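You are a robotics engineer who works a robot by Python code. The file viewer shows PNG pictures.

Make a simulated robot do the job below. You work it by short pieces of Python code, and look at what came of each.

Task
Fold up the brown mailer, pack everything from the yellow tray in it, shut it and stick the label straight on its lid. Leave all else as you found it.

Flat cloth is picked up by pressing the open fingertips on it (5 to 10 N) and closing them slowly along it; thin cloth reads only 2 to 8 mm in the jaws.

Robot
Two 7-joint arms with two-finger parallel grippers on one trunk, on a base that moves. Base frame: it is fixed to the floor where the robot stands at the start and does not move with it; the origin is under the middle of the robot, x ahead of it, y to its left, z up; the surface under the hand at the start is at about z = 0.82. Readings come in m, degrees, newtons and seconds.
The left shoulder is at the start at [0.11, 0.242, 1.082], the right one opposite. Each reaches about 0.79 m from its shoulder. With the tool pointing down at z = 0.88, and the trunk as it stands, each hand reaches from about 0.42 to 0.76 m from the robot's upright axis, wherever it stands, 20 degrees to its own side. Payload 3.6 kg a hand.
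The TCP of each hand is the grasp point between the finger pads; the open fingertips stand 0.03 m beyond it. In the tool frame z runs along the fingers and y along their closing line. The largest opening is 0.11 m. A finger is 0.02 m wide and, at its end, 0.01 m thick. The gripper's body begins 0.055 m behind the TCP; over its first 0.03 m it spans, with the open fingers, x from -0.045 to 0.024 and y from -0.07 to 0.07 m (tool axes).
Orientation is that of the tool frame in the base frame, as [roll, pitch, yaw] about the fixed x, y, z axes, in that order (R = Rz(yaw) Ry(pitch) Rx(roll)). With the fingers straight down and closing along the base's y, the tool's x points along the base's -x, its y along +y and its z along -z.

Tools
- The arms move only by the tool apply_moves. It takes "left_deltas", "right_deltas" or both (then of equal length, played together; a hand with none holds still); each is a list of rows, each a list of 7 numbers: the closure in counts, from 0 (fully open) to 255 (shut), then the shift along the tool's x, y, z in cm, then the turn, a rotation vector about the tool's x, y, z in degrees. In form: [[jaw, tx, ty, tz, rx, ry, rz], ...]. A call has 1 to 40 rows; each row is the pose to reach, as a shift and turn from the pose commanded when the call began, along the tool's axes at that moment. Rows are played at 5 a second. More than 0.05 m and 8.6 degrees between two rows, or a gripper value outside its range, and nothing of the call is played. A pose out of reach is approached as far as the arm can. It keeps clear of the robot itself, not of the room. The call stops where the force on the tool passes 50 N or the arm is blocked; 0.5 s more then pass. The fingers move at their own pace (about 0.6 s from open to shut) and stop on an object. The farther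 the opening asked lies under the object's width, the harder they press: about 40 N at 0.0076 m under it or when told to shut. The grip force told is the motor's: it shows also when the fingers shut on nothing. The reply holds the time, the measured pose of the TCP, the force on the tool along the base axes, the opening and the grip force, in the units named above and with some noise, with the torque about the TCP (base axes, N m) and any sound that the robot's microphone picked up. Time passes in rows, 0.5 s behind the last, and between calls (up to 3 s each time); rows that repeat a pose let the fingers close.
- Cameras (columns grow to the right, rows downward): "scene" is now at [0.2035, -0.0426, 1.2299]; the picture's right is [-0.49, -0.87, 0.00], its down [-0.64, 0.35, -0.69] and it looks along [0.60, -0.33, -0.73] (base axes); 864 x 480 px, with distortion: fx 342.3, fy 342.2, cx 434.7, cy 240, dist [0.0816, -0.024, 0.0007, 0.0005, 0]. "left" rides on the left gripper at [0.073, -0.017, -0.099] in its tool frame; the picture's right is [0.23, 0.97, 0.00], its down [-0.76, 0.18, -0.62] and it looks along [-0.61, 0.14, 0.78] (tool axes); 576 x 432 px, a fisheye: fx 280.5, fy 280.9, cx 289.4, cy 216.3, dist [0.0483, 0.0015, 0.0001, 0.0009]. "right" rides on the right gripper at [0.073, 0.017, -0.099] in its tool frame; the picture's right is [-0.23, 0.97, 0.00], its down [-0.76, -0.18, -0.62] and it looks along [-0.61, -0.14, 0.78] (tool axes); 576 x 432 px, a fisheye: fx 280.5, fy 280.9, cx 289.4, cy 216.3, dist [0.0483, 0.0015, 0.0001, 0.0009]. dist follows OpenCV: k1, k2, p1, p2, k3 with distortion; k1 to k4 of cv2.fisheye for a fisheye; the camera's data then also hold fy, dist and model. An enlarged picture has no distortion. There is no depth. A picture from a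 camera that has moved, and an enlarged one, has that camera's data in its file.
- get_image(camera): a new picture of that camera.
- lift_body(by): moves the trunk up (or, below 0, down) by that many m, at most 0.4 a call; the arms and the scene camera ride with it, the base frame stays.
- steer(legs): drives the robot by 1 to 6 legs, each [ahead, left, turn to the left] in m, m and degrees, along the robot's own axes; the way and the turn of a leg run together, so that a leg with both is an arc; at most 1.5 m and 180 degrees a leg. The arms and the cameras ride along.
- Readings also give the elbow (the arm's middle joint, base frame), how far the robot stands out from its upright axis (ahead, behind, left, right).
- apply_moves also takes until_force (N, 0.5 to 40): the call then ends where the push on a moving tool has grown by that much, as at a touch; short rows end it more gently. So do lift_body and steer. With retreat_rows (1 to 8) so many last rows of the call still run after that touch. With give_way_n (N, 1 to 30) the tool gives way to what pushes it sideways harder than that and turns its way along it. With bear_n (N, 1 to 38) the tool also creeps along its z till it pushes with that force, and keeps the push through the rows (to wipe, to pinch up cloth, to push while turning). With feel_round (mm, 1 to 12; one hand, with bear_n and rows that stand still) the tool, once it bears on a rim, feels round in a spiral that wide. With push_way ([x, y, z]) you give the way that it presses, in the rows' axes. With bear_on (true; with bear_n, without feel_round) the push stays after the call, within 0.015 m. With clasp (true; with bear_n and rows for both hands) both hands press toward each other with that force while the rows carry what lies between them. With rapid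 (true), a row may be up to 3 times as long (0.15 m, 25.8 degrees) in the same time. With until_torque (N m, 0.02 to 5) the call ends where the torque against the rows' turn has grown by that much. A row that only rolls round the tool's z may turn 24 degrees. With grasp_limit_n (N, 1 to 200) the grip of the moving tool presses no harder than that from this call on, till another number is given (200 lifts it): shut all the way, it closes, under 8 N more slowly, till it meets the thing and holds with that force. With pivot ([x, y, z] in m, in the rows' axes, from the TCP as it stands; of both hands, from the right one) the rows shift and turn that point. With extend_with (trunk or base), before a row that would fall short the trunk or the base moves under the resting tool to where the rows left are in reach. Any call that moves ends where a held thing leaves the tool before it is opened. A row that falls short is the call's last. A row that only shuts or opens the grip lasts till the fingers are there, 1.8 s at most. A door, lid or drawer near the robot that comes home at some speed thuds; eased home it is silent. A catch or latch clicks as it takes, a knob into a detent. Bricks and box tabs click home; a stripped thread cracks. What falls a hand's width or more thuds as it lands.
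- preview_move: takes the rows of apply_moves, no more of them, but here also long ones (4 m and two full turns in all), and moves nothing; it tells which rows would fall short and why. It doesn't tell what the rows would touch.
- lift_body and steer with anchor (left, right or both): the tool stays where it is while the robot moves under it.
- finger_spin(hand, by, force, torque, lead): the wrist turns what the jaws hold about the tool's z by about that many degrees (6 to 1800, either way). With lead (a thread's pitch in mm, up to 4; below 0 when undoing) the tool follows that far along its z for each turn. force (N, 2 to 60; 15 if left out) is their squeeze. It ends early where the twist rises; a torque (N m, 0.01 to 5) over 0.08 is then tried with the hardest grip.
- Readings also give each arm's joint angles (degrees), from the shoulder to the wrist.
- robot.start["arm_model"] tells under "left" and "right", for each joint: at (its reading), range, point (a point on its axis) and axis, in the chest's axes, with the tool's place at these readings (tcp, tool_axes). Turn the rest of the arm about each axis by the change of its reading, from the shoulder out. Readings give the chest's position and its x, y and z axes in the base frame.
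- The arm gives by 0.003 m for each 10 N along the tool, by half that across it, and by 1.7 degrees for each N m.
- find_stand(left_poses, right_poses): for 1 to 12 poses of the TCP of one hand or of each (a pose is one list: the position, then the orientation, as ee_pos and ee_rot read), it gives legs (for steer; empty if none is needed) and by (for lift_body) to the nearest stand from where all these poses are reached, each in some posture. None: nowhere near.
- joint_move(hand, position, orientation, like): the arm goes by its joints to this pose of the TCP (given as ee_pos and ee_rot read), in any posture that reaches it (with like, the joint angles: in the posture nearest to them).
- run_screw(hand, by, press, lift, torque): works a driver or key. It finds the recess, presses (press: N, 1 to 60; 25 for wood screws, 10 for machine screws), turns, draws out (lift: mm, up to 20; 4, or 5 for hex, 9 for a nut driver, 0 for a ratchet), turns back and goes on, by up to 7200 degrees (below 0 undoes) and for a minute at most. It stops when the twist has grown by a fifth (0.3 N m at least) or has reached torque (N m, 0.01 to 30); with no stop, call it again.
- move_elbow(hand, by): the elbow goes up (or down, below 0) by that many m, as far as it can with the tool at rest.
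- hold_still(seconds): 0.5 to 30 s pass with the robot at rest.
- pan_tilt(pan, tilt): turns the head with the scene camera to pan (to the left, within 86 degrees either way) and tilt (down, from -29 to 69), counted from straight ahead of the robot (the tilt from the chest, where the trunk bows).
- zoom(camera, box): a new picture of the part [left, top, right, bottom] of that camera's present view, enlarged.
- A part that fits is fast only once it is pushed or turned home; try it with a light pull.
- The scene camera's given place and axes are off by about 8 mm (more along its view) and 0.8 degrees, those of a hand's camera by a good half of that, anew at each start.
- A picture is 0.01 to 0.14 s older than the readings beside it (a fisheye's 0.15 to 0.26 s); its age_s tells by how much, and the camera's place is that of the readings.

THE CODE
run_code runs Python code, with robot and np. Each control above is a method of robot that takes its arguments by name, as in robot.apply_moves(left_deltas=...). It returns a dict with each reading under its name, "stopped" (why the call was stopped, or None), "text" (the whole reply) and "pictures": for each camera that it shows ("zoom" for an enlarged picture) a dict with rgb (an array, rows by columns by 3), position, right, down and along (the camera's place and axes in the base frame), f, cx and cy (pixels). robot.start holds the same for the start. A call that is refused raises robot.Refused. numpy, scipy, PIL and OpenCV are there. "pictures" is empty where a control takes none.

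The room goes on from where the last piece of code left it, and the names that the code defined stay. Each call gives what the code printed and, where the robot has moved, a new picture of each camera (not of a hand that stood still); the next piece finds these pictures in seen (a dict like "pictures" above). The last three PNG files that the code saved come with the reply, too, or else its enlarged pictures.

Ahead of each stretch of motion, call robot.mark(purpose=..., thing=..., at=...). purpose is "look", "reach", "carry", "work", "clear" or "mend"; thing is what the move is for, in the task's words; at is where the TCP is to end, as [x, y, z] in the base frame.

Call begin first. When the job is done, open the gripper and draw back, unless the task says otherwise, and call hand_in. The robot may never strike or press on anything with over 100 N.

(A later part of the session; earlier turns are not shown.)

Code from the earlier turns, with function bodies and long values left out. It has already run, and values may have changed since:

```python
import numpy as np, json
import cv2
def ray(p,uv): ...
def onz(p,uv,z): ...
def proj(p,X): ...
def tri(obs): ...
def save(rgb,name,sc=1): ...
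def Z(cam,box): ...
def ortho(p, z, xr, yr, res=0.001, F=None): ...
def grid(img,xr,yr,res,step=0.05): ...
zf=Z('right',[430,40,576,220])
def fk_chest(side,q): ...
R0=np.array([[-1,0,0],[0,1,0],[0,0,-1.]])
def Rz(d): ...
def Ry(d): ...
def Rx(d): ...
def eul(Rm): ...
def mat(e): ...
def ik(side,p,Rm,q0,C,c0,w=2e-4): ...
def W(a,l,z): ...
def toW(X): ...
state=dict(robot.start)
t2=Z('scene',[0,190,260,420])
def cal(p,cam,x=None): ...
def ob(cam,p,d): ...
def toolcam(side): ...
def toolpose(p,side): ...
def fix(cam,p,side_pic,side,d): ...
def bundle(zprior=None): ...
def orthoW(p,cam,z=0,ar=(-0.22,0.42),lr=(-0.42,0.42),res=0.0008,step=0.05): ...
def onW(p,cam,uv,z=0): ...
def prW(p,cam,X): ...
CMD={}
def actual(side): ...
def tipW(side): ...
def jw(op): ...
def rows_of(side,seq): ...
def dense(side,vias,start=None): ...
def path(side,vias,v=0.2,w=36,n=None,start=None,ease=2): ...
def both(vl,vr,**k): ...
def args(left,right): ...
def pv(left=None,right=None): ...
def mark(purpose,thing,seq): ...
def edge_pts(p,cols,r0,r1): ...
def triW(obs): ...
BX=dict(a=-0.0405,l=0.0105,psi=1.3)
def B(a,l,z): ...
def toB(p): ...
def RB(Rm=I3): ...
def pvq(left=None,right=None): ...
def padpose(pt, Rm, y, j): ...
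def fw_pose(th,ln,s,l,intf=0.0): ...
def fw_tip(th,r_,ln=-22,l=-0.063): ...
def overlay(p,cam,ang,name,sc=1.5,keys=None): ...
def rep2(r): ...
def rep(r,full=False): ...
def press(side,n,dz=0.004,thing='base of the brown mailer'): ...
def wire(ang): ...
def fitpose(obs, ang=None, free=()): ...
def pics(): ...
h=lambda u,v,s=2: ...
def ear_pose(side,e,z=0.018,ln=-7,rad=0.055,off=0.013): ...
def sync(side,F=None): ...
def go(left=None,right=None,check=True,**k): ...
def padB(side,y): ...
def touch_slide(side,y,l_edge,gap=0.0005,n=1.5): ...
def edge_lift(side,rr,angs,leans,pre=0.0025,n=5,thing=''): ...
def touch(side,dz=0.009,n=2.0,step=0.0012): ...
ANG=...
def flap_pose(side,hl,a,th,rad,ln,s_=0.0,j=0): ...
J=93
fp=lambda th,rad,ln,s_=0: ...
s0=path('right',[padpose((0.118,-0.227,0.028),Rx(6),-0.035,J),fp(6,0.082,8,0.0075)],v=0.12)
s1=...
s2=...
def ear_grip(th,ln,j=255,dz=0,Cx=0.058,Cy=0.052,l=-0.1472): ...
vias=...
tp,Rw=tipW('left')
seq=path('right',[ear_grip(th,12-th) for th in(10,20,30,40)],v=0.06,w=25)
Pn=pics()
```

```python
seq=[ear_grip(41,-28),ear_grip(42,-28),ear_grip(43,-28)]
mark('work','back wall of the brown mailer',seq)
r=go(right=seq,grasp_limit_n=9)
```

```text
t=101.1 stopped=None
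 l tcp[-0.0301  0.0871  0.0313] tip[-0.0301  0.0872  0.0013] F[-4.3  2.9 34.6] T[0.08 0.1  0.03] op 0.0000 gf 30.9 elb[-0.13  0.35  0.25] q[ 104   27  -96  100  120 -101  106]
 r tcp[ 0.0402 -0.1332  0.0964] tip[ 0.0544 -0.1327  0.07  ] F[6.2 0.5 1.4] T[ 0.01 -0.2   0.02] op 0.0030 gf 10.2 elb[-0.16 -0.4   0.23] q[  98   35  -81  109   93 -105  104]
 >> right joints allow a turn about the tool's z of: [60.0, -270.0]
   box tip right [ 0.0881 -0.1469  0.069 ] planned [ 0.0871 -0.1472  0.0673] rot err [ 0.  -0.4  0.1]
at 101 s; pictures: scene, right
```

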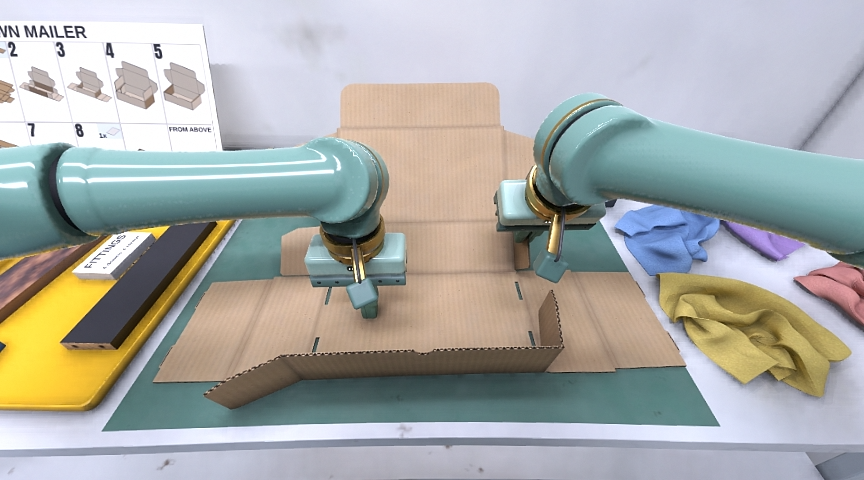

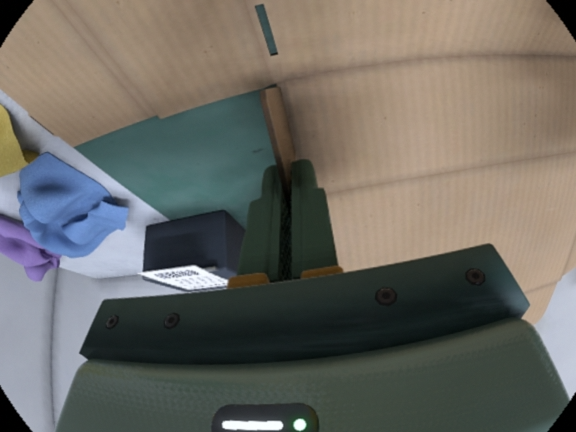

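```python
seq=path('right',[ear_grip(55,-27),ear_grip(70,-25),ear_grip(86,-22)],v=0.05,w=25)
mark('work','back wall of the brown mailer',seq)
r=go(right=seq+[seq[-1]]*2,grasp_limit_n=11)
Pn=pics(); ANG.update(b=82); overlay(Pn['scene'],'scene',ANG,'a.png',1.6)
```

```text
t=103.1 stopped=None
 l tcp[-0.0304  0.0868  0.0313] tip[-0.0304  0.0869  0.0013] F[-3.5  2.8 33.8] T[ 0.07  0.11 -0.04] op 0.0000 gf 30.5 elb[-0.14  0.35  0.26] q[ 104   27  -96  100  119 -101  106]
 r tcp[-0.012  -0.1347  0.0778] tip[-0.0003 -0.1343  0.0502] F[ 1.3 -0.1  5.9] T[ 0.09 -0.17  0.04] op 0.0030 gf 10.4 elb[-0.17 -0.41  0.23] q[  97   38  -83  117   98 -109  111]
 >> right joints allow a turn about the tool's z of: [60.0, -300.0]
   mean left [-3.24  3.04 33.66]
   mean right [2.01 0.12 5.88]
   box tip right [ 0.0333 -0.1469  0.0492] planned [ 0.0333 -0.1472  0.0448] rot err [ 0.1 -0.9  0.1]
at 103 s; pictures: scene, right, a.png
```

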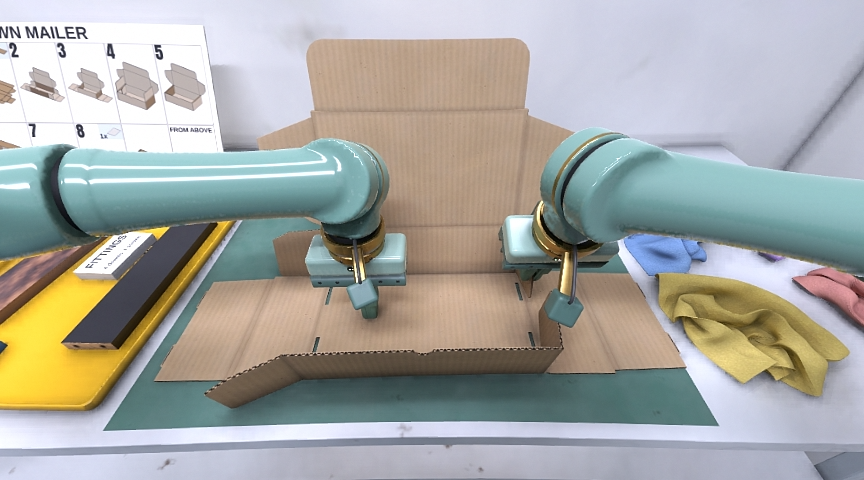

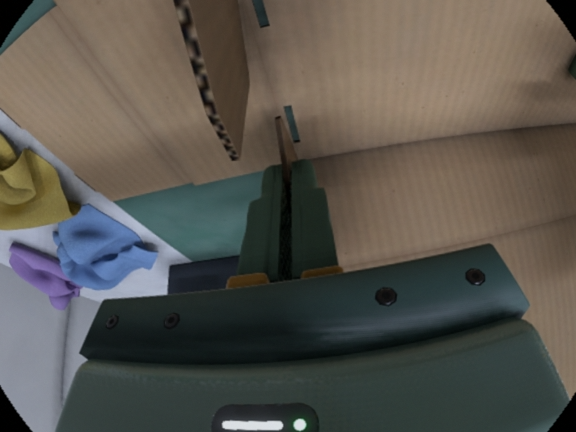

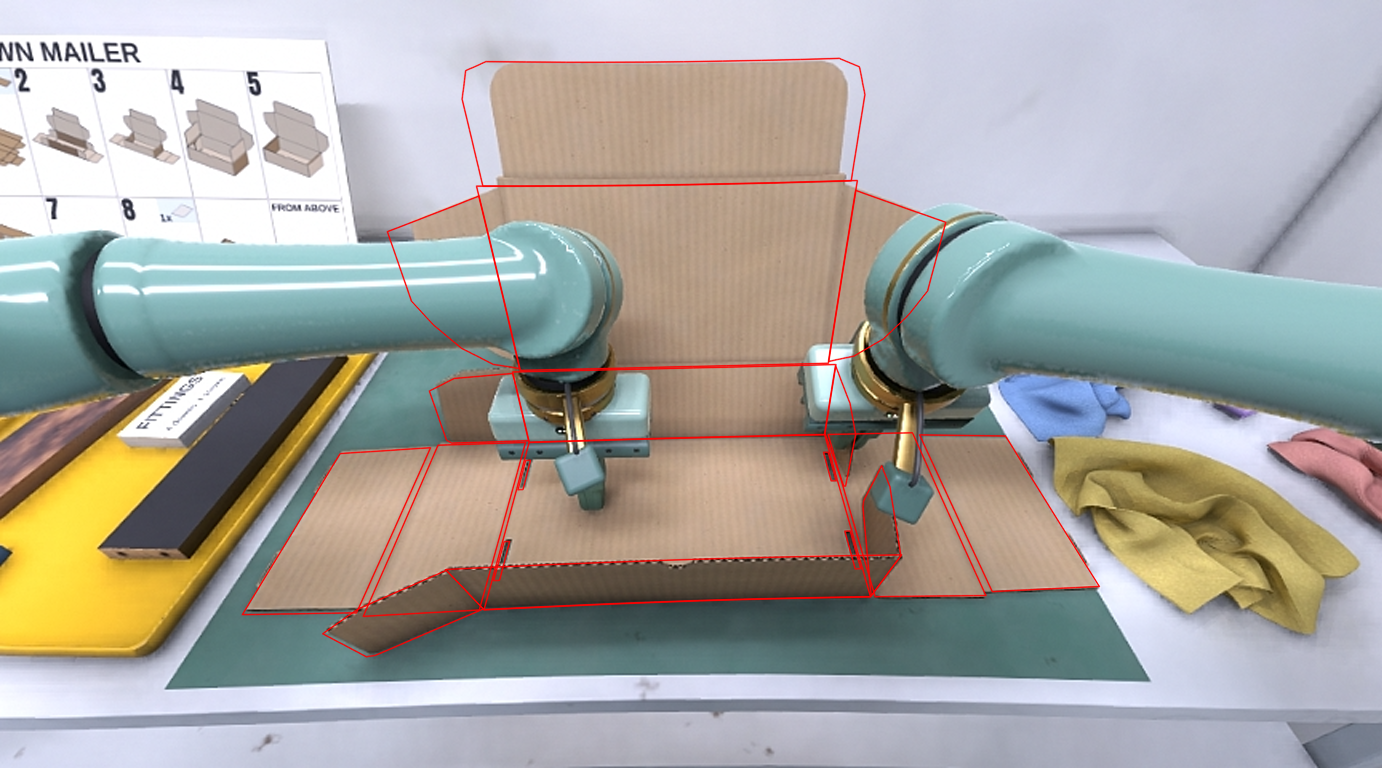

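```python
Sp=Pn['scene']
BX0=dict(BX)
ANG=fitpose([(Sp,'scene',h(497,178,1.6),'lid',2),(Sp,'scene',h(846,175,1.6),'lid',3),(Sp,'scene',h(248,609,1.6),'iL',3),(Sp,'scene',h(1099,586,1.6),'iR',3),(Sp,'scene',h(341,451,1.6),'iL',2),(Sp,'scene',h(1007,435,1.6),'iR',2),(Sp,'scene',h(437,372,1.6),'bL',3)][:6],ANG,('b',))
seq=path('right',[ear_grip(82,-21,Cx=0.067,Cy=0.038),ear_grip(92,-20,Cx=0.066,Cy=0.031)],v=0.04,w=25)
mark('work','back wall of the brown mailer',seq)
r=go(right=seq+[seq[-1]]*2,grasp_limit_n=13)
Pn=pics(); ANG.update(b=88); overlay(Pn['scene'],'scene',ANG,'a.png',1.6)
```

```text
fit [-0.0359  0.01    1.3431 72.6388] res mm [-1.1 -2.7 -0.3 -4.  -1.5  0.5  1.4 -0.3  2.9 -0.8  0.   0.3]
t=104.8 stopped=None
 l tcp[-0.0304  0.0869  0.0313] tip[-0.0303  0.0869  0.0013] F[-0.4  2.  34.5] T[ 0.09  0.11 -0.07] op 0.0000 gf 31.2 elb[-0.13  0.35  0.25] q[ 103   27  -96  100  119 -101  106]
 r tcp[-0.0267 -0.1344  0.0514] tip[-0.0162 -0.134   0.0233] F[-6.7  0.4  9.8] T[ 0.01 -0.03  0.04] op 0.0030 gf 11.1 elb[-0.17 -0.42  0.22] q[  94   38  -84  119   97 -108  112]
 >> right joints allow a turn about the tool's z of: [60.0, -280.0]
   mean left [-1.93  1.69 34.54]
   mean right [-6.05  0.66  9.24]
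   box tip right [ 0.0164 -0.1444  0.0223] planned [ 0.0201 -0.1472  0.0174] rot err [ 0.2 -0.5  0.3]
at 105 s; pictures: scene, right, a.png
```

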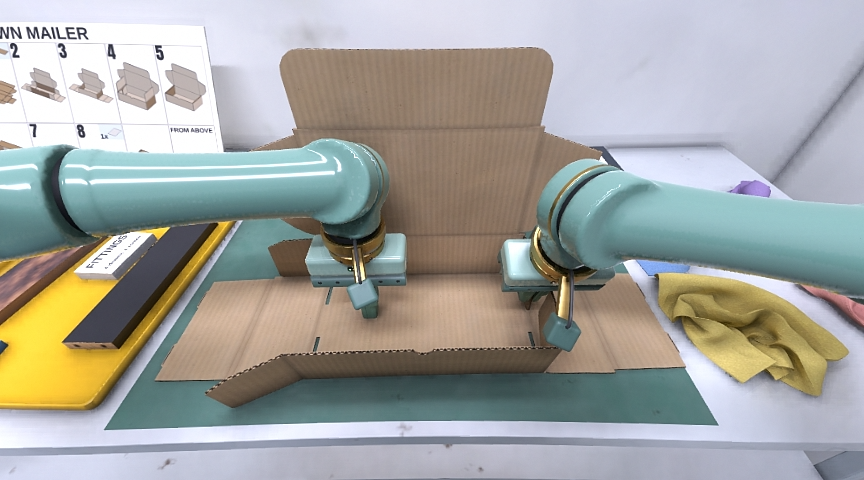

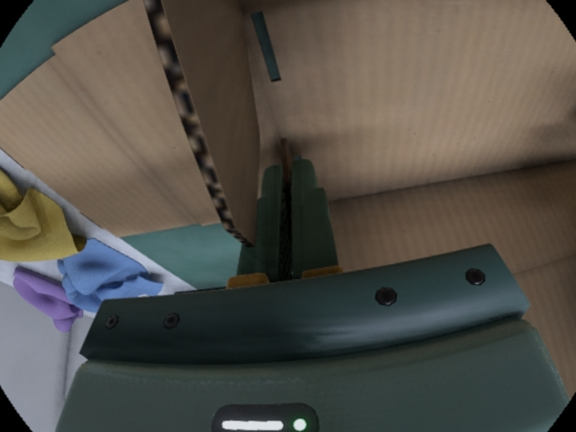

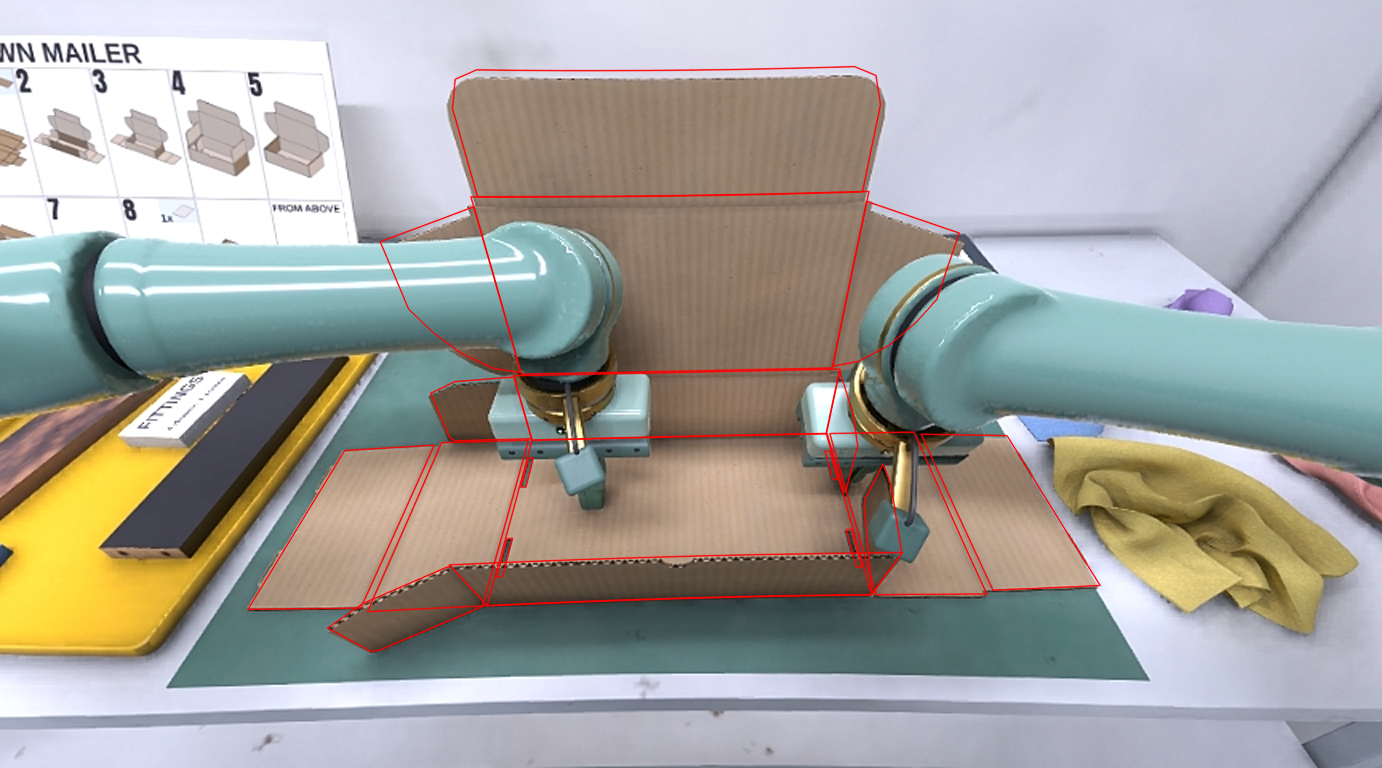

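```python
tp,Rw=tipW('right')
seq=[(255,tp+RB()@np.array([-0.002,0,0]),Rw),(255,tp+RB()@np.array([-0.004,0,-0.001]),Rw),(255,tp+RB()@np.array([-0.004,0,-0.002]),Rw),(255,tp+RB()@np.array([-0.004,0,-0.002]),Rw)]
mark('work','back wall of the brown mailer',seq)
r=go(right=seq,grasp_limit_n=200,bear_n=24,bear_on=True,push_way=((Rw@R0).T@np.array([0,0,-1.])).tolist())
zs=Z('scene',[470,230,650,380]); zr=Z('right',[180,60,400,280])
```

```text
t=105.8 stopped=None
 l tcp[-0.0304  0.0869  0.0313] tip[-0.0303  0.0869  0.0013] F[-1.3  1.1 35.1] T[ 0.03  0.12 -0.05] op 0.0000 gf 30.8 elb[-0.13  0.35  0.25] q[ 103   27  -96  100  119 -101  106]
 r tcp[-0.028  -0.1354  0.0487] tip[-0.0174 -0.135   0.0206] F[ 4.1  1.2 25.4] T[-0.16  0.12  0.18] op 0.0019 gf 39.8 elb[-0.17 -0.42  0.21] q[  93   38  -84  119   96 -107  112]
 >> right joints allow a turn about the tool's z of: [60.0, -280.0]
   box tip right [ 0.0152 -0.1454  0.0196] planned [ 0.0161 -0.1472  0.0154] rot err [ 0.2 -0.7  0.1]
at 106 s; pictures: scene, right, 286_zoom.png, 287_zoom.png
```

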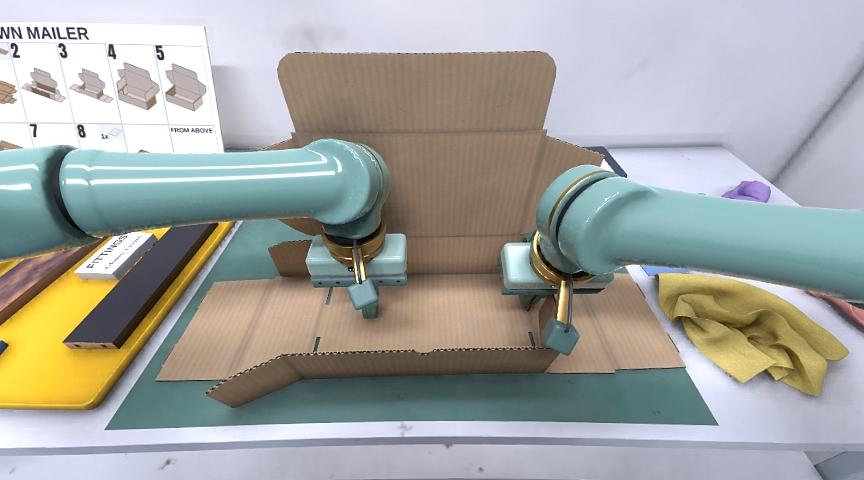

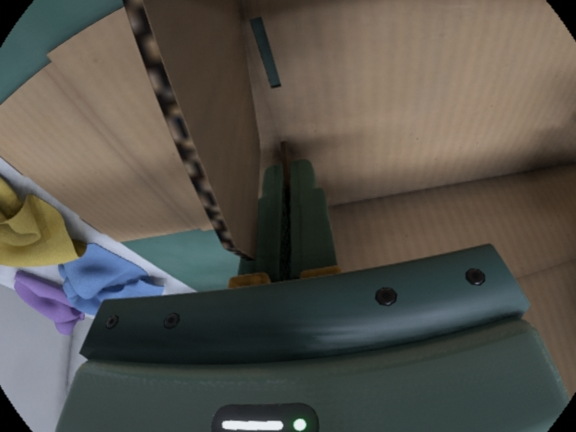

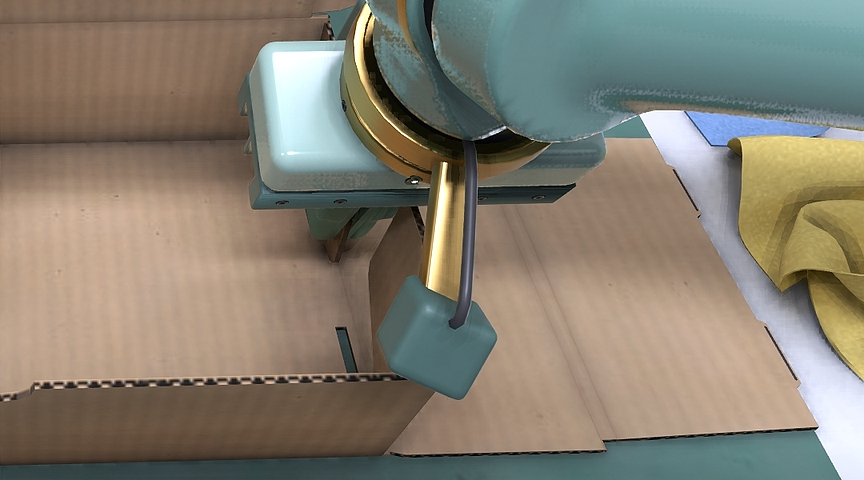

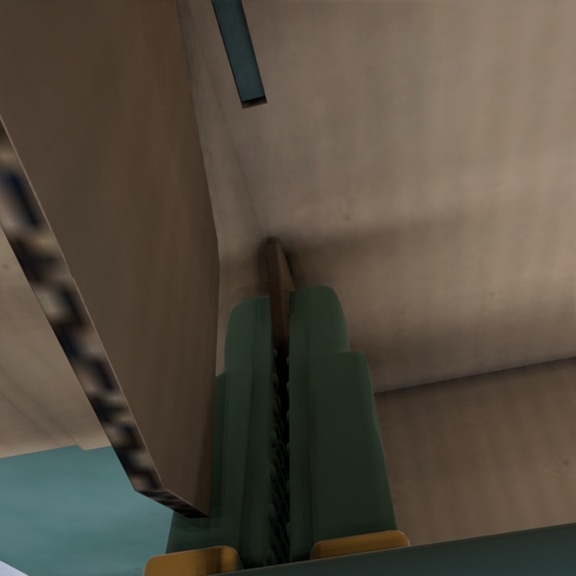

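```python
def lfe(e,z=0.022,rad=0.055,off=0.014):
    e=np.radians(e)
    c=np.array([-0.083-z*np.tan(np.radians(8))+rad*np.sin(e)-off*np.cos(e),0.146+rad*np.cos(e)+off*np.sin(e),z])
    return padpose(c,Ry(-7),-0.060,0)
sync('left',state['left_wrist_force'])
s0=path('left',[(230,B(0.002,0.085,0.03),RB(Ry(-3))),padpose((-0.07,0.18,0.088),Ry(-6),-0.06,0),padpose((-0.128,0.203,0.088),Ry(-7),-0.06,0),lfe(-36,0.05,off=0.016),lfe(-32,0.028)],v=0.18)
s1=path('left',[lfe(e) for e in(-10,15,40,65,90,115,140,162)],v=0.11,start=s0[-1])
for j,p,Rw in s0:
    op=0.055*(1-j/255)+0.005; print(toB(p+Rw@[0,-op,0]),toB(p+Rw@[0,op,0]))
print(len(s0+s1),pvq(left=s0+s1))
```

```text
[ 0.0071  0.0713 -0.0048] [ 0.0072  0.0831 -0.0048]
[0.0043 0.0726 0.0194] [0.0044 0.09   0.0194]
[-0.0041  0.0809  0.0447] [-0.0041  0.1173  0.0447]
[-0.0135  0.0998  0.0597] [-0.0135  0.154   0.0597]
[-0.0237  0.1216  0.0706] [-0.0237  0.1911  0.0706]
[-0.0354  0.1438  0.079 ] [-0.0354  0.2282  0.079 ]
[-0.0498  0.1648  0.0852] [-0.0498  0.2652  0.0852]
[-0.0703  0.1803  0.088 ] [-0.0703  0.3003  0.088 ]
[-0.0999  0.1945  0.088 ] [-0.0999  0.3145  0.088 ]
[-0.1299  0.2013  0.086 ] [-0.1299  0.3213  0.086 ]
[-0.1349  0.1833  0.0589] [-0.1349  0.3033  0.0589]
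[-0.1314  0.1828  0.0351] [-0.1314  0.3028  0.0351]
[-0.128   0.1852  0.028 ] [-0.128   0.3052  0.028 ]
24 left hand would fall short: row 10, 11, 12, 13, 14 (row 10: joint 4 at its end (1 is at the shoulder); short by 0.004 m and 0.0 degrees; another posture of the arm reaches the last pose; with extend_with the robot looks for a place from which the rows are in reach)
at 106 s; pictures: scene
```

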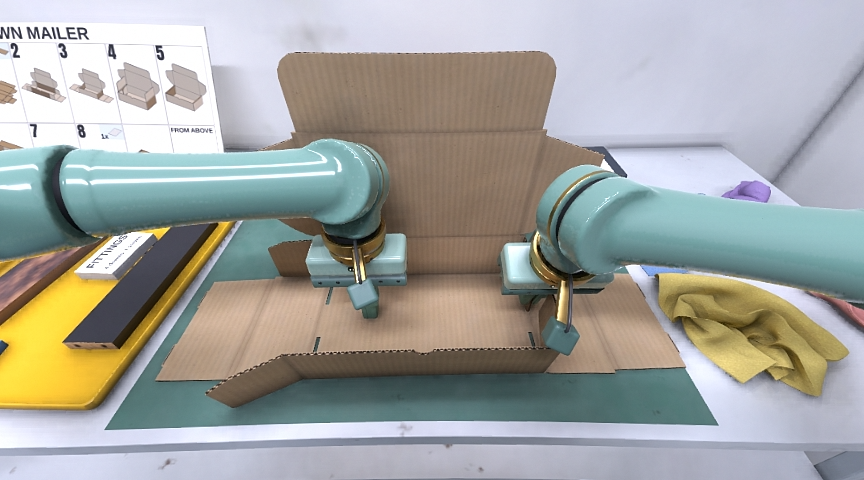

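```python
def lfe(e,z=0.022,rad=0.055,off=0.014,ln=-7):
    e=np.radians(e)
    c=np.array([-0.083-z*np.tan(np.radians(8))+rad*np.sin(e)-off*np.cos(e),0.146+rad*np.cos(e)+off*np.sin(e),z])
    return padpose(c,Ry(ln),-0.060,0)
tp,Rw=tipW('left')
up=[(255,tp+[0,0,0.009],Rw),(250,tp+[0,0,0.024],Rw)]
s0=path('left',[(200,B(-0.002,0.10,0.045),RB()),padpose((-0.07,0.18,0.088),Ry(1),-0.06,0),padpose((-0.130,0.200,0.088),Ry(3),-0.06,0),padpose((-0.137,0.196,0.06),Ry(3),-0.06,0),padpose((-0.132,0.196,0.03),Ry(2),-0.06,0)],v=0.18,start=up[-1],ease=1)
s1=path('left',[lfe(-5,ln=0),lfe(15,ln=-3)]+[lfe(e) for e in(40,65,90,115,140,162)],v=0.11,start=s0[-1],ease=1.5)
seq=up+s0+s1+[s1[-1]]*2
print(len(seq))
mark('work','front left ear of the brown mailer',seq)
r=go(left=seq)
```

```text
26
t=111.7 stopped=None
 l tcp[-0.098   0.1687  0.05  ] tip[-0.0947  0.1689  0.0202] F[0.2 0.8 0. ] T[-0.03 -0.02  0.01] op 0.1097 gf 0.1 elb[-0.19  0.45  0.27] q[ 108   46  -99  128  113 -100  114]
 r tcp[-0.028  -0.1354  0.0487] tip[-0.0174 -0.1351  0.0206] F[-2.9  0.2 23.3] T[-0.17 -0.02  0.13] op 0.0019 gf 39.9 elb[-0.17 -0.42  0.21] q[  93   38  -84  119   96 -108  112]
 >> left joints allow a turn about the tool's z of: [320.0, -60.0]
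   mean left [0.79 0.25 0.08]
   mean right [-2.15 -0.13 24.49]
   box tip left [-0.055   0.1603  0.0192] planned [-0.0558  0.158   0.022 ] rot err [0.3 0.7 0.2]
at 112 s; pictures: scene, left
```

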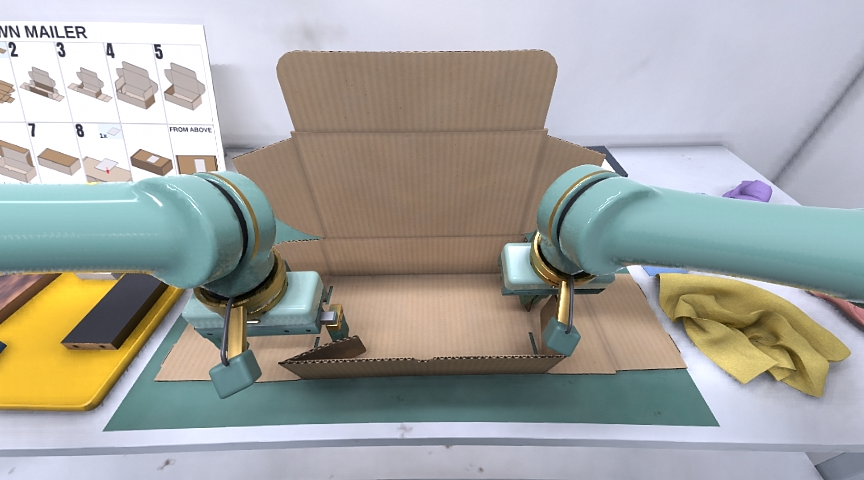

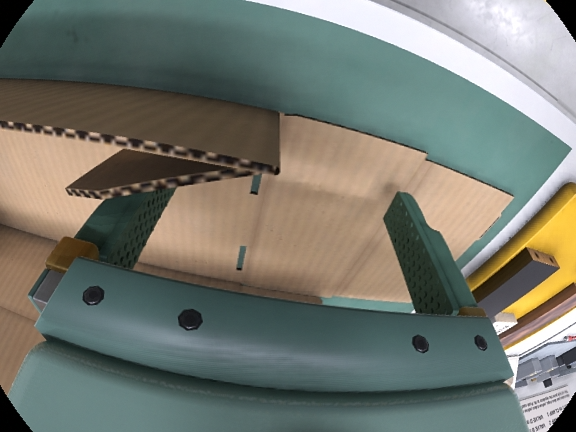

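```python
Pn=pics();Sp=Pn['scene']
ANG.update(fL=158,f=76,b=91,bL=0)
ANG=fitpose([(Sp,'scene',[291,130],'lid',2),(Sp,'scene',[547,128],'lid',3),(Sp,'scene',[155,380],'iL',3),(Sp,'scene',[686,366],'iR',3),(Sp,'scene',[279,362],'f',2),(Sp,'scene',[232,157],'dL',5),(Pn['left'],'left',[514,196],'iL',3),(Pn['left'],'left',[428,151],'sL',3),(Pn['left'],'left',[279,170],'f',2),(Pn['left'],'left',[66,188],'fL',3)],ANG,('b','f','fL'))
def gboxes(op,side):
    sy=-1 if side=='left' else 1
    bx=[]
    for s in(-1,1):
        bx.append(([-0.01,min(s*op/2,s*(op/2+0.01)),0.005],[0.01,max(s*op/2,s*(op/2+0.01)),0.03]))
        bx.append(([-0.01,min(s*op/2,s*(op/2+0.016)),-0.055],[0.01,max(s*op/2,s*(op/2+0.016)),0.005]))
    bx.append(([-0.024,-0.06,-0.11],[0.024,0.06,-0.055]))
    bx.append(([-0.045,-0.03,-0.11],[-0.024,0.03,-0.06]))
    bx.append(([-0.04,-0.04,-0.16],[0.04,0.04,-0.11]))
    bx.append(([-0.05,-0.05,-0.24],[0.05,0.05,-0.16]))
    bx.append(([0.055,sy*0.017-0.02,-0.13],[0.10,sy*0.017+0.02,-0.085]))
    return bx
def draw_grip(p,cam,side,name,sc=1.0):
    im=cv2.resize(np.asarray(p['rgb']).astype(np.uint8),None,fx=sc,fy=sc);q=cal(p,cam)
    t=np.array(state[side+'_ee_pos']);Rt=mat(state[side+'_ee_rot'])
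    for lo,hi in gboxes(state[side+'_opening'],side):
        Cn=np.array([[x,y,z] for x in(lo[0],hi[0]) for y in(lo[1],hi[1]) for z in(lo[2],hi[2])]);uv=proj(q,t+Cn@Rt.T)*sc
        for i in range(8):
            for k in(1,2,4):
                if not i&k: cv2.line(im,tuple(uv[i].astype(int)),tuple(uv[i|k].astype(int)),(255,0,0),1,cv2.LINE_AA)
    save(im,name)
zs=Z('scene',[110,160,410,410]);draw_grip(zs,'scene','left','a.png',1.5)
zs=Z('scene',[430,150,700,370]);draw_grip(zs,'scene','right','b.png',1.5)
```

```text
fit [ -0.035    0.0092   1.3176  92.5282  74.5101 159.8982] res mm [-1.7 -0.5  2.1 -2.2 -0.2  0.3  4.2 -0.4 -0.4  0.2 -0.4  0.2  0.5  0.5 -0.2  2.7 -0.   0.5 -0.9  0.3]
at 112 s; pictures: a.png, b.png
```

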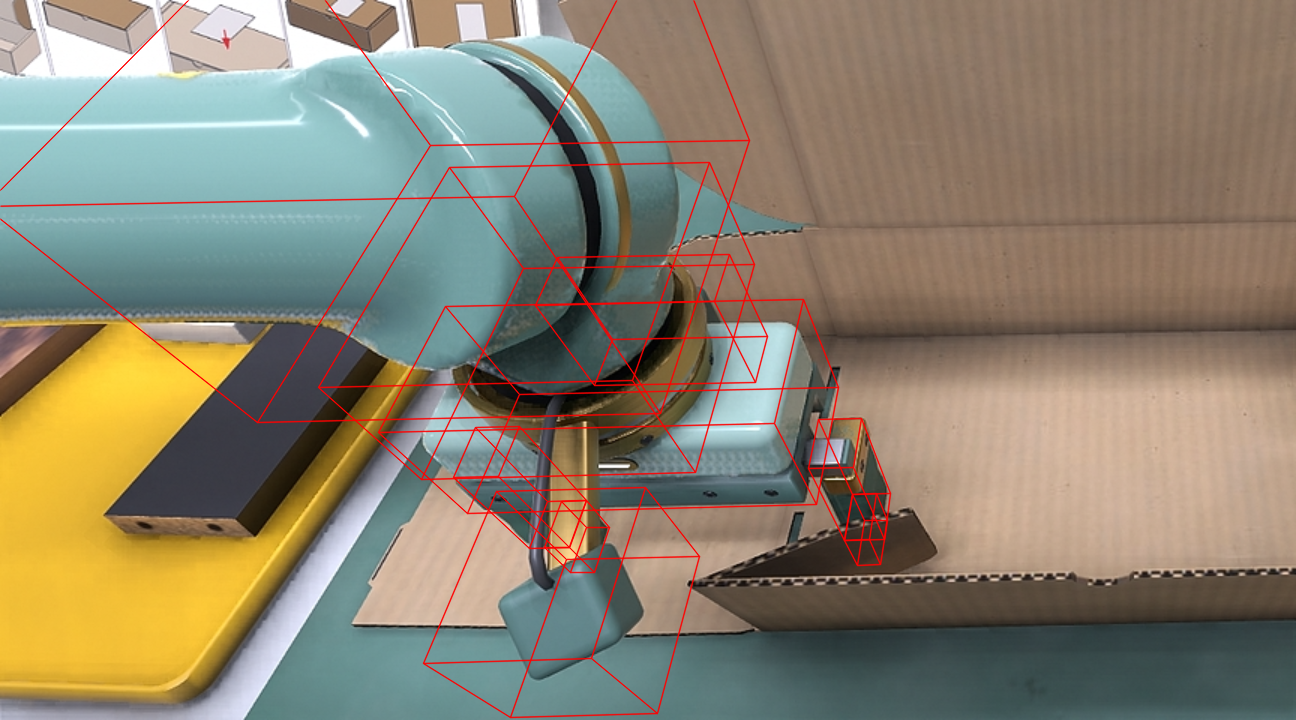

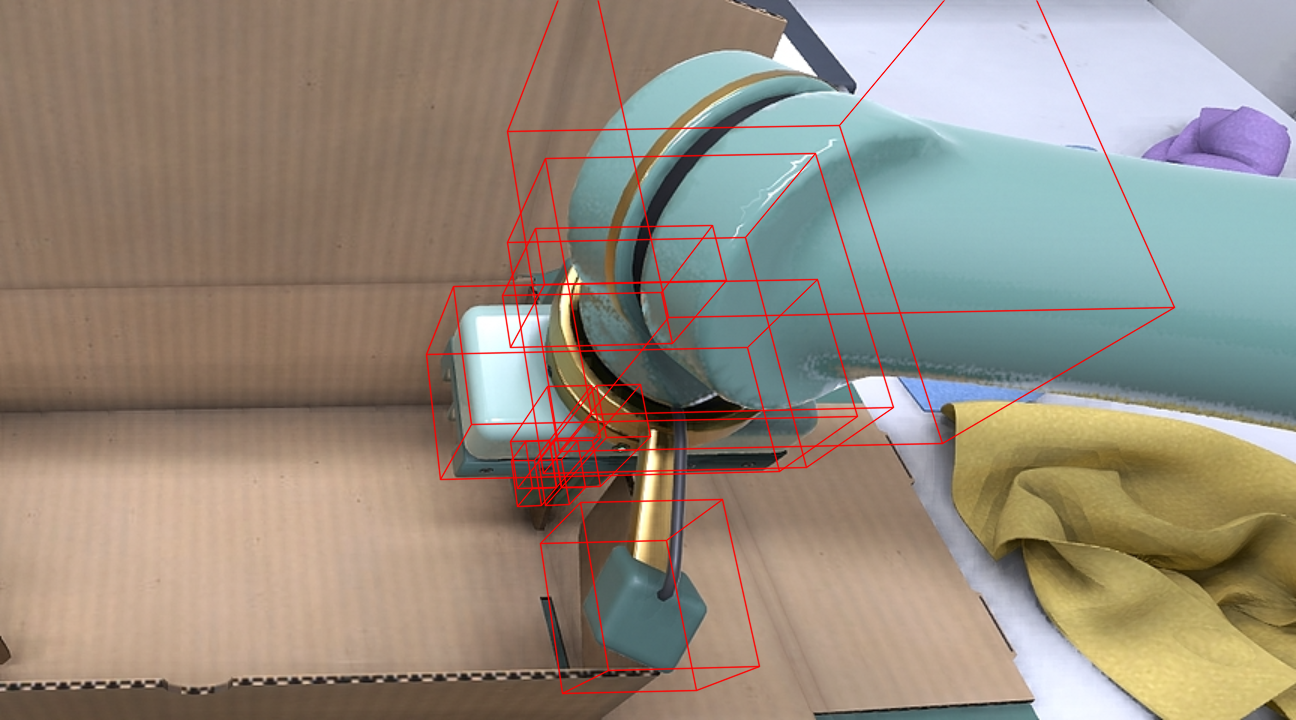

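```python
from matplotlib.path import Path as MPath
```

```text
Traceback (most recent call last):
  File "code72", line 2, in <module>
    from matplotlib.path import Path as MPath
ModuleNotFoundError: No module named 'matplotlib'
at 112 s; pictures: none, as the robot has not moved
```

```python
def gboxes(op,side):
    sy=-1 if side=='left' else 1; bx={}
    for s,nm in((-1,'f-'),(1,'f+')):
        bx[nm+'t']=([-0.01,min(s*op/2,s*(op/2+0.01)),0.005],[0.01,max(s*op/2,s*(op/2+0.01)),0.03])
        bx[nm]=([-0.011,min(s*op/2,s*(op/2+0.016)),-0.055],[0.011,max(s*op/2,s*(op/2+0.016)),0.005])
    bx['body']=([-0.024,-0.06,-0.105],[0.024,0.06,-0.055])
    bx['box']=([-0.045,-0.03,-0.11],[-0.024,0.03,-0.06])
    bx['flange']=([-0.036,-0.036,-0.16],[0.036,0.036,-0.105])
    bx['wrist']=([-0.042,-0.042,-0.225],[0.042,0.042,-0.16])
    bx['cam']=([0.058,sy*0.017-0.017,-0.128],[0.097,sy*0.017+0.017,-0.088])
    return bx
def panel_pts(ang,keys):
    out={}
    for k,poly in wire(ang).items():
        if k not in keys: continue
        c=poly.mean(0); e=np.concatenate([np.linspace(poly[i],poly[(i+1)%len(poly)],max(3,int(np.linalg.norm(poly[i]-poly[(i+1)%len(poly)])/0.004))) for i in range(len(poly))])
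        out[k]=np.concatenate([c+(e-c)*s for s in np.linspace(0.1,1,12)])
    return out
def clear(side,pose,PP,skip=()):
    j,tip,Rw=pose; Rb=Rz(-BX['psi'])@Rw@R0; t=toB(tip)-Rb[:,2]*0.03; res=[]
    for nm,(lo,hi) in gboxes(0.11*(1-j/255),side).items():
        lo=np.array(lo);hi=np.array(hi)
        for k,Pk in PP.items():
            if (nm[:2],k) in skip: continue
            q=np.abs((Pk-t)@Rb-(lo+hi)/2)-(hi-lo)/2
            d=np.linalg.norm(np.maximum(q,0),axis=1)+np.minimum(q.max(1),0)
            res.append((round(float(d.min())*1000,1),nm,k))
    return sorted(res)[:2]
def lowest(side,pose):
    j,tip,Rw=pose; Rb=Rz(-BX['psi'])@Rw@R0; t=toB(tip)-Rb[:,2]*0.03; best=None
    for nm,(lo,hi) in gboxes(0.11*(1-j/255),side).items():
        Cn=t+np.array([[x,y,z] for x in(lo[0],hi[0]) for y in(lo[1],hi[1]) for z in(lo[2],hi[2])])@Rb.T; c=Cn[np.argmin(Cn[:,2])]
        if best is None or c[2]<best[0][2]: best=(c,nm)
    return np.round(best[0],3),best[1]
def lbe(e,z=0.052,rad=0.057,off=0.015,lx=-18,ly=0):
    e=np.radians(e)
    c=np.array([0.081-rad*np.sin(e)+off*np.cos(e),0.146+rad*np.cos(e)+off*np.sin(e),z])
    return padpose(c,Ry(ly)@Rx(lx),-0.060,0)
sync('left')
s0=path('left',[lfe(135,0.034),lfe(108,0.06),lfe(86,0.094,off=0.016),padpose((0.03,0.205,0.094),Ry(-3)@Rx(-10),-0.06,0),padpose((0.085,0.226,0.082),Rx(-18),-0.06,0),padpose((0.104,0.215,0.062),Rx(-18),-0.06,0),lbe(-5)],v=0.16)
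s1=path('left',[lbe(20),lbe(45,ly=-3),lbe(70,0.05,ly=-9),lbe(95,0.046,ly=-14,lx=-15),lbe(120,0.042,ly=-18,lx=-12),lbe(142,0.04,ly=-21,lx=-9),lbe(164,0.04,off=0.012,ly=-22,lx=-7)],v=0.11,start=s0[-1],ease=1.5)
PP=panel_pts(dict(ANG,fL=80,f=78),['dL','lid','b','f','fL','bL'])
for i,p in enumerate(s0+s1):
    sk=[('f-','bL'),('f-','fL')] if (i<5 or i>=len(s0)) else []
    print(i,clear('left',p,PP,sk),lowest('left',p))
print(pvq(left=s0+s1))
```

```text
0 [(22.2, 'body', 'fL'), (26.9, 'f-t', 'f')] (array([-0.06 ,  0.1  ,  0.021]), 'f-t')
1 [(34.1, 'body', 'fL'), (41.2, 'f-t', 'f')] (array([-0.048,  0.114,  0.035]), 'f-t')
2 [(49.2, 'f-t', 'f'), (50.4, 'f-', 'f')] (array([-0.045,  0.136,  0.057]), 'f-t')
3 [(50.4, 'f-t', 'f'), (53.9, 'f-', 'f')] (array([-0.049,  0.151,  0.083]), 'f-t')
4 [(64.0, 'f-t', 'f'), (69.4, 'f-', 'f')] (array([-0.043,  0.302,  0.089]), 'f+t')
5 [(31.4, 'f-t', 'fL'), (47.5, 'box', 'dL')] (array([-0.016,  0.315,  0.082]), 'f+t')
6 [(35.7, 'box', 'dL'), (36.0, 'body', 'dL')] (array([0.011, 0.324, 0.075]), 'f+t')
7 [(20.6, 'body', 'dL'), (20.7, 'f-', 'dL')] (array([0.038, 0.335, 0.065]), 'f+t')
8 [(18.8, 'f-', 'dL'), (19.4, 'f-t', 'bL')] (array([0.064, 0.344, 0.052]), 'f+t')
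9 [(9.9, 'f-t', 'bL'), (25.8, 'f-', 'dL')] (array([0.108, 0.341, 0.033]), 'f+t')
10 [(12.6, 'f-t', 'bL'), (15.3, 'f-', 'bL')] (array([0.113, 0.327, 0.017]), 'f+t')
11 [(10.2, 'f-t', 'bL'), (10.6, 'f-', 'bL')] (array([0.111, 0.32 , 0.013]), 'f+t')
12 [(15.4, 'f-', 'dL'), (22.7, 'body', 'dL')] (array([0.104, 0.322, 0.013]), 'f+t')
13 [(15.1, 'f-', 'dL'), (24.2, 'body', 'dL')] (array([0.065, 0.324, 0.013]), 'f+t')
14 [(16.8, 'f-', 'dL'), (18.8, 'body', 'dL')] (array([0.048, 0.318, 0.013]), 'f+t')
15 [(24.4, 'body', 'dL'), (34.4, 'f-', 'dL')] (array([0.034, 0.307, 0.012]), 'f+t')
16 [(29.0, 'box', 'dL'), (39.4, 'body', 'dL')] (array([0.026, 0.292, 0.011]), 'f+t')
17 [(30.2, 'box', 'dL'), (44.3, 'body', 'fL')] (array([0.021, 0.276, 0.012]), 'f+t')
18 [(33.4, 'body', 'fL'), (33.5, 'box', 'dL')] (array([0.022, 0.258, 0.014]), 'f+t')
19 [(27.5, 'body', 'fL'), (31.7, 'box', 'dL')] (array([0.027, 0.24 , 0.017]), 'f+t')
20 [(21.3, 'box', 'dL'), (23.8, 'f+t', 'bL')] (array([0.039, 0.226, 0.02 ]), 'f+t')
21 [(11.1, 'box', 'dL'), (13.0, 'f+t', 'bL')] (array([0.05 , 0.219, 0.022]), 'f+t')
22 [(11.1, 'box', 'dL'), (13.0, 'f+t', 'bL')] (array([0.05 , 0.219, 0.022]), 'f+t')
every row is in reach
at 112 s; pictures: scene
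```

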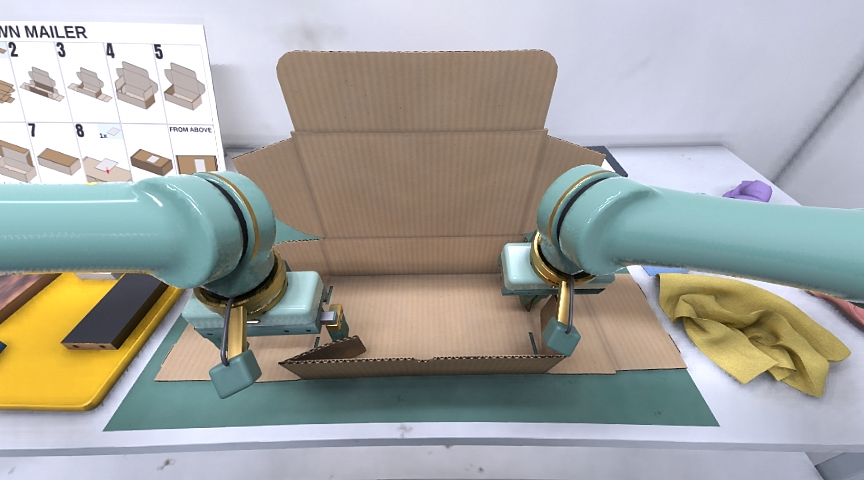

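```python
seq=s0+s1+[s1[-1]]*2
mark('work','back left ear of the brown mailer',seq)
r=go(left=seq)
zs=Z('scene',[200,200,440,400])
```

```text
t=116.8 stopped=None
 l tcp[0.0076 0.1673 0.0629] tip[0.0187 0.1639 0.0352] F[-0.5  0.5 -0.5] T[ 0.06 -0.02 -0.06] op 0.1097 gf 0.1 elb[-0.19  0.45  0.25] q[101  47 -90 116  94 -89  98]
 r tcp[-0.0269 -0.1361  0.0467] tip[-0.0162 -0.1359  0.0187] F[-2.1 -3.  24.3] T[-0.14 -0.13 -0.21] op 0.0019 gf 39.7 elb[-0.17 -0.42  0.21] q[  93   38  -85  119   96 -108  113]
 >> left joints allow a turn about the tool's z of: [270.0, -70.0]
   mean left [-0.46  0.34 -0.65]
   mean right [-1.41 -2.68 24.17]
   box tip left [0.0572 0.1535 0.0342] planned [0.0565 0.1541 0.0332] rot err [ 0.1  0.2 -0.1]
at 117 s; pictures: scene, left, 303_zoom.png
```

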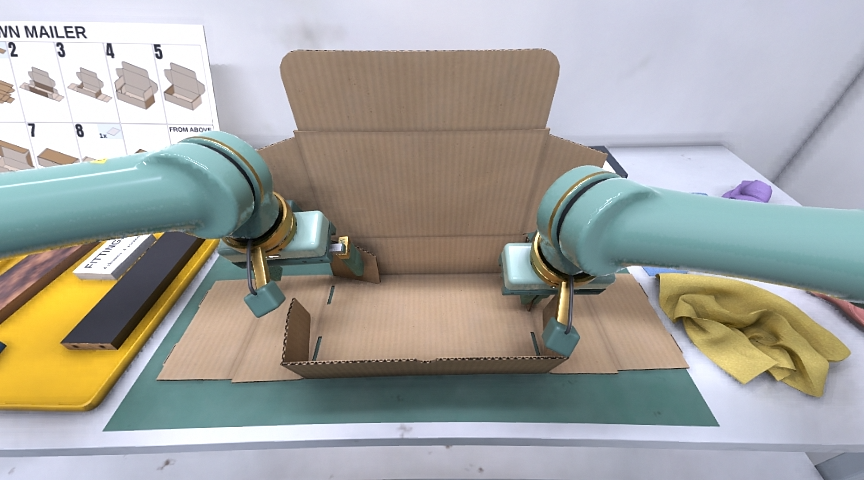

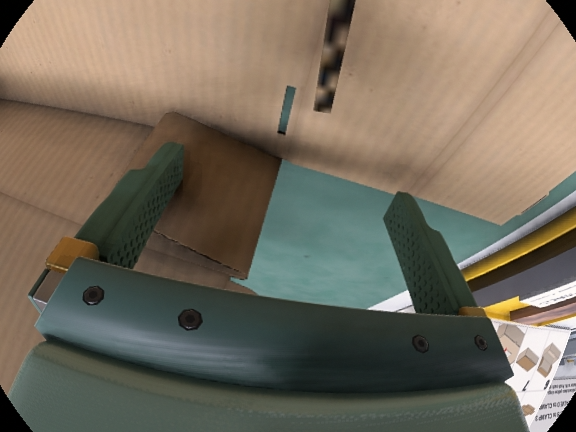

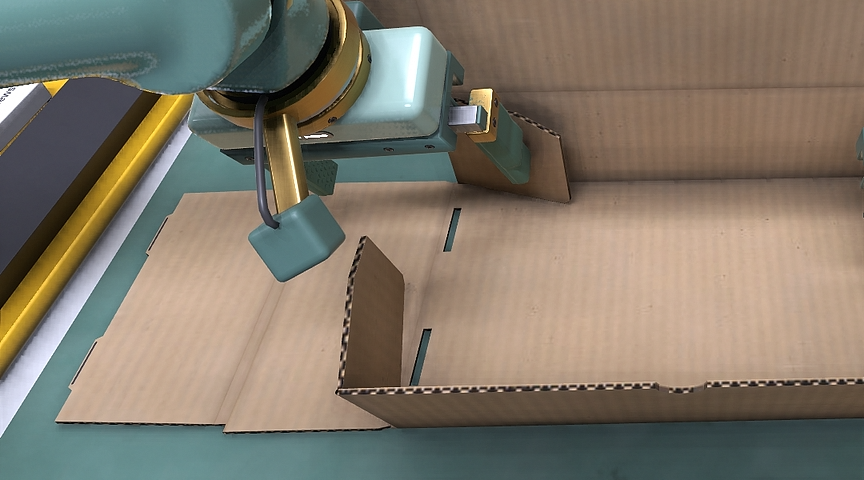

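```python
ANG.update(fL=82,bL=160,f=76)
ANG=fitpose([(zs,'scene',[55,420],'iL',3),(zs,'scene',[183,194],'iL',2),(zs,'scene',[223,431],'sL',3),(zs,'scene',[336,390],'f',2),(zs,'scene',[362,237],'fL',3),(zs,'scene',[453,209],'slot1',2),(zs,'scene',[461,208],'slot1',1),(zs,'scene',[432,328],'slot0',0),(seen['scene'],'scene',[689,367],'iR',3),(seen['scene'],'scene',[294,130],'lid',2),(seen['scene'],'scene',[550,129],'lid',3),(zs,'scene',[571,203],'bL',1)],ANG,('b','f','fL','bL'))
# tray's right rim: top and bottom lines in the earlier unobstructed picture
print('bottom',onW(t2,'scene',[[215,452],[300,325],[400,189],[494,52]],-0.002))
for z in(0.012,0.016,0.02): print('top',z,onW(t2,'scene',[[205,432],[300,305],[400,168],[488,42]],z))
print('tri rim', triW([(t2,'scene',[196,440]),(zf,'right',[566,452])]))
save(t2['rgb'],'a.png',1.5)
```

```text
fit [ -0.0358   0.0073   1.22    92.6726  74.2761  83.0392 163.3327] res mm [ 0.1  2.   2.  -0.2 -0.2  0.1 -0.8 -0.1 -0.  -0.1  0.4 -0.9 -0.2 -0.3 -0.5 -0.1  2.9 -0.3 -3.7  0.1  1.  -2.7 -5.5 -0.5]
bottom [[-0.1491  0.3708 -0.002 ]
 [-0.072   0.3708 -0.002 ]
 [ 0.039   0.3643 -0.002 ]
 [ 0.1996  0.3609 -0.002 ]]
top 0.012 [[-0.1443  0.3705  0.012 ]
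 [-0.0667  0.3662  0.012 ]
 [ 0.0469  0.3617  0.012 ]
 [ 0.196   0.3593  0.012 ]]
top 0.016 [[-0.1461  0.3667  0.016 ]
 [-0.0692  0.3624  0.016 ]
 [ 0.0432  0.358   0.016 ]
 [ 0.1908  0.3556  0.016 ]]
top 0.02 [[-0.1478  0.3629  0.02  ]
 [-0.0718  0.3587  0.02  ]
 [ 0.0395  0.3543  0.02  ]
 [ 0.1856  0.3519  0.02  ]]
tri rim (array([-0.1497,  0.3722,  0.0106]), array([0.0018, 0.0018]))
at 117 s; pictures: a.png
```

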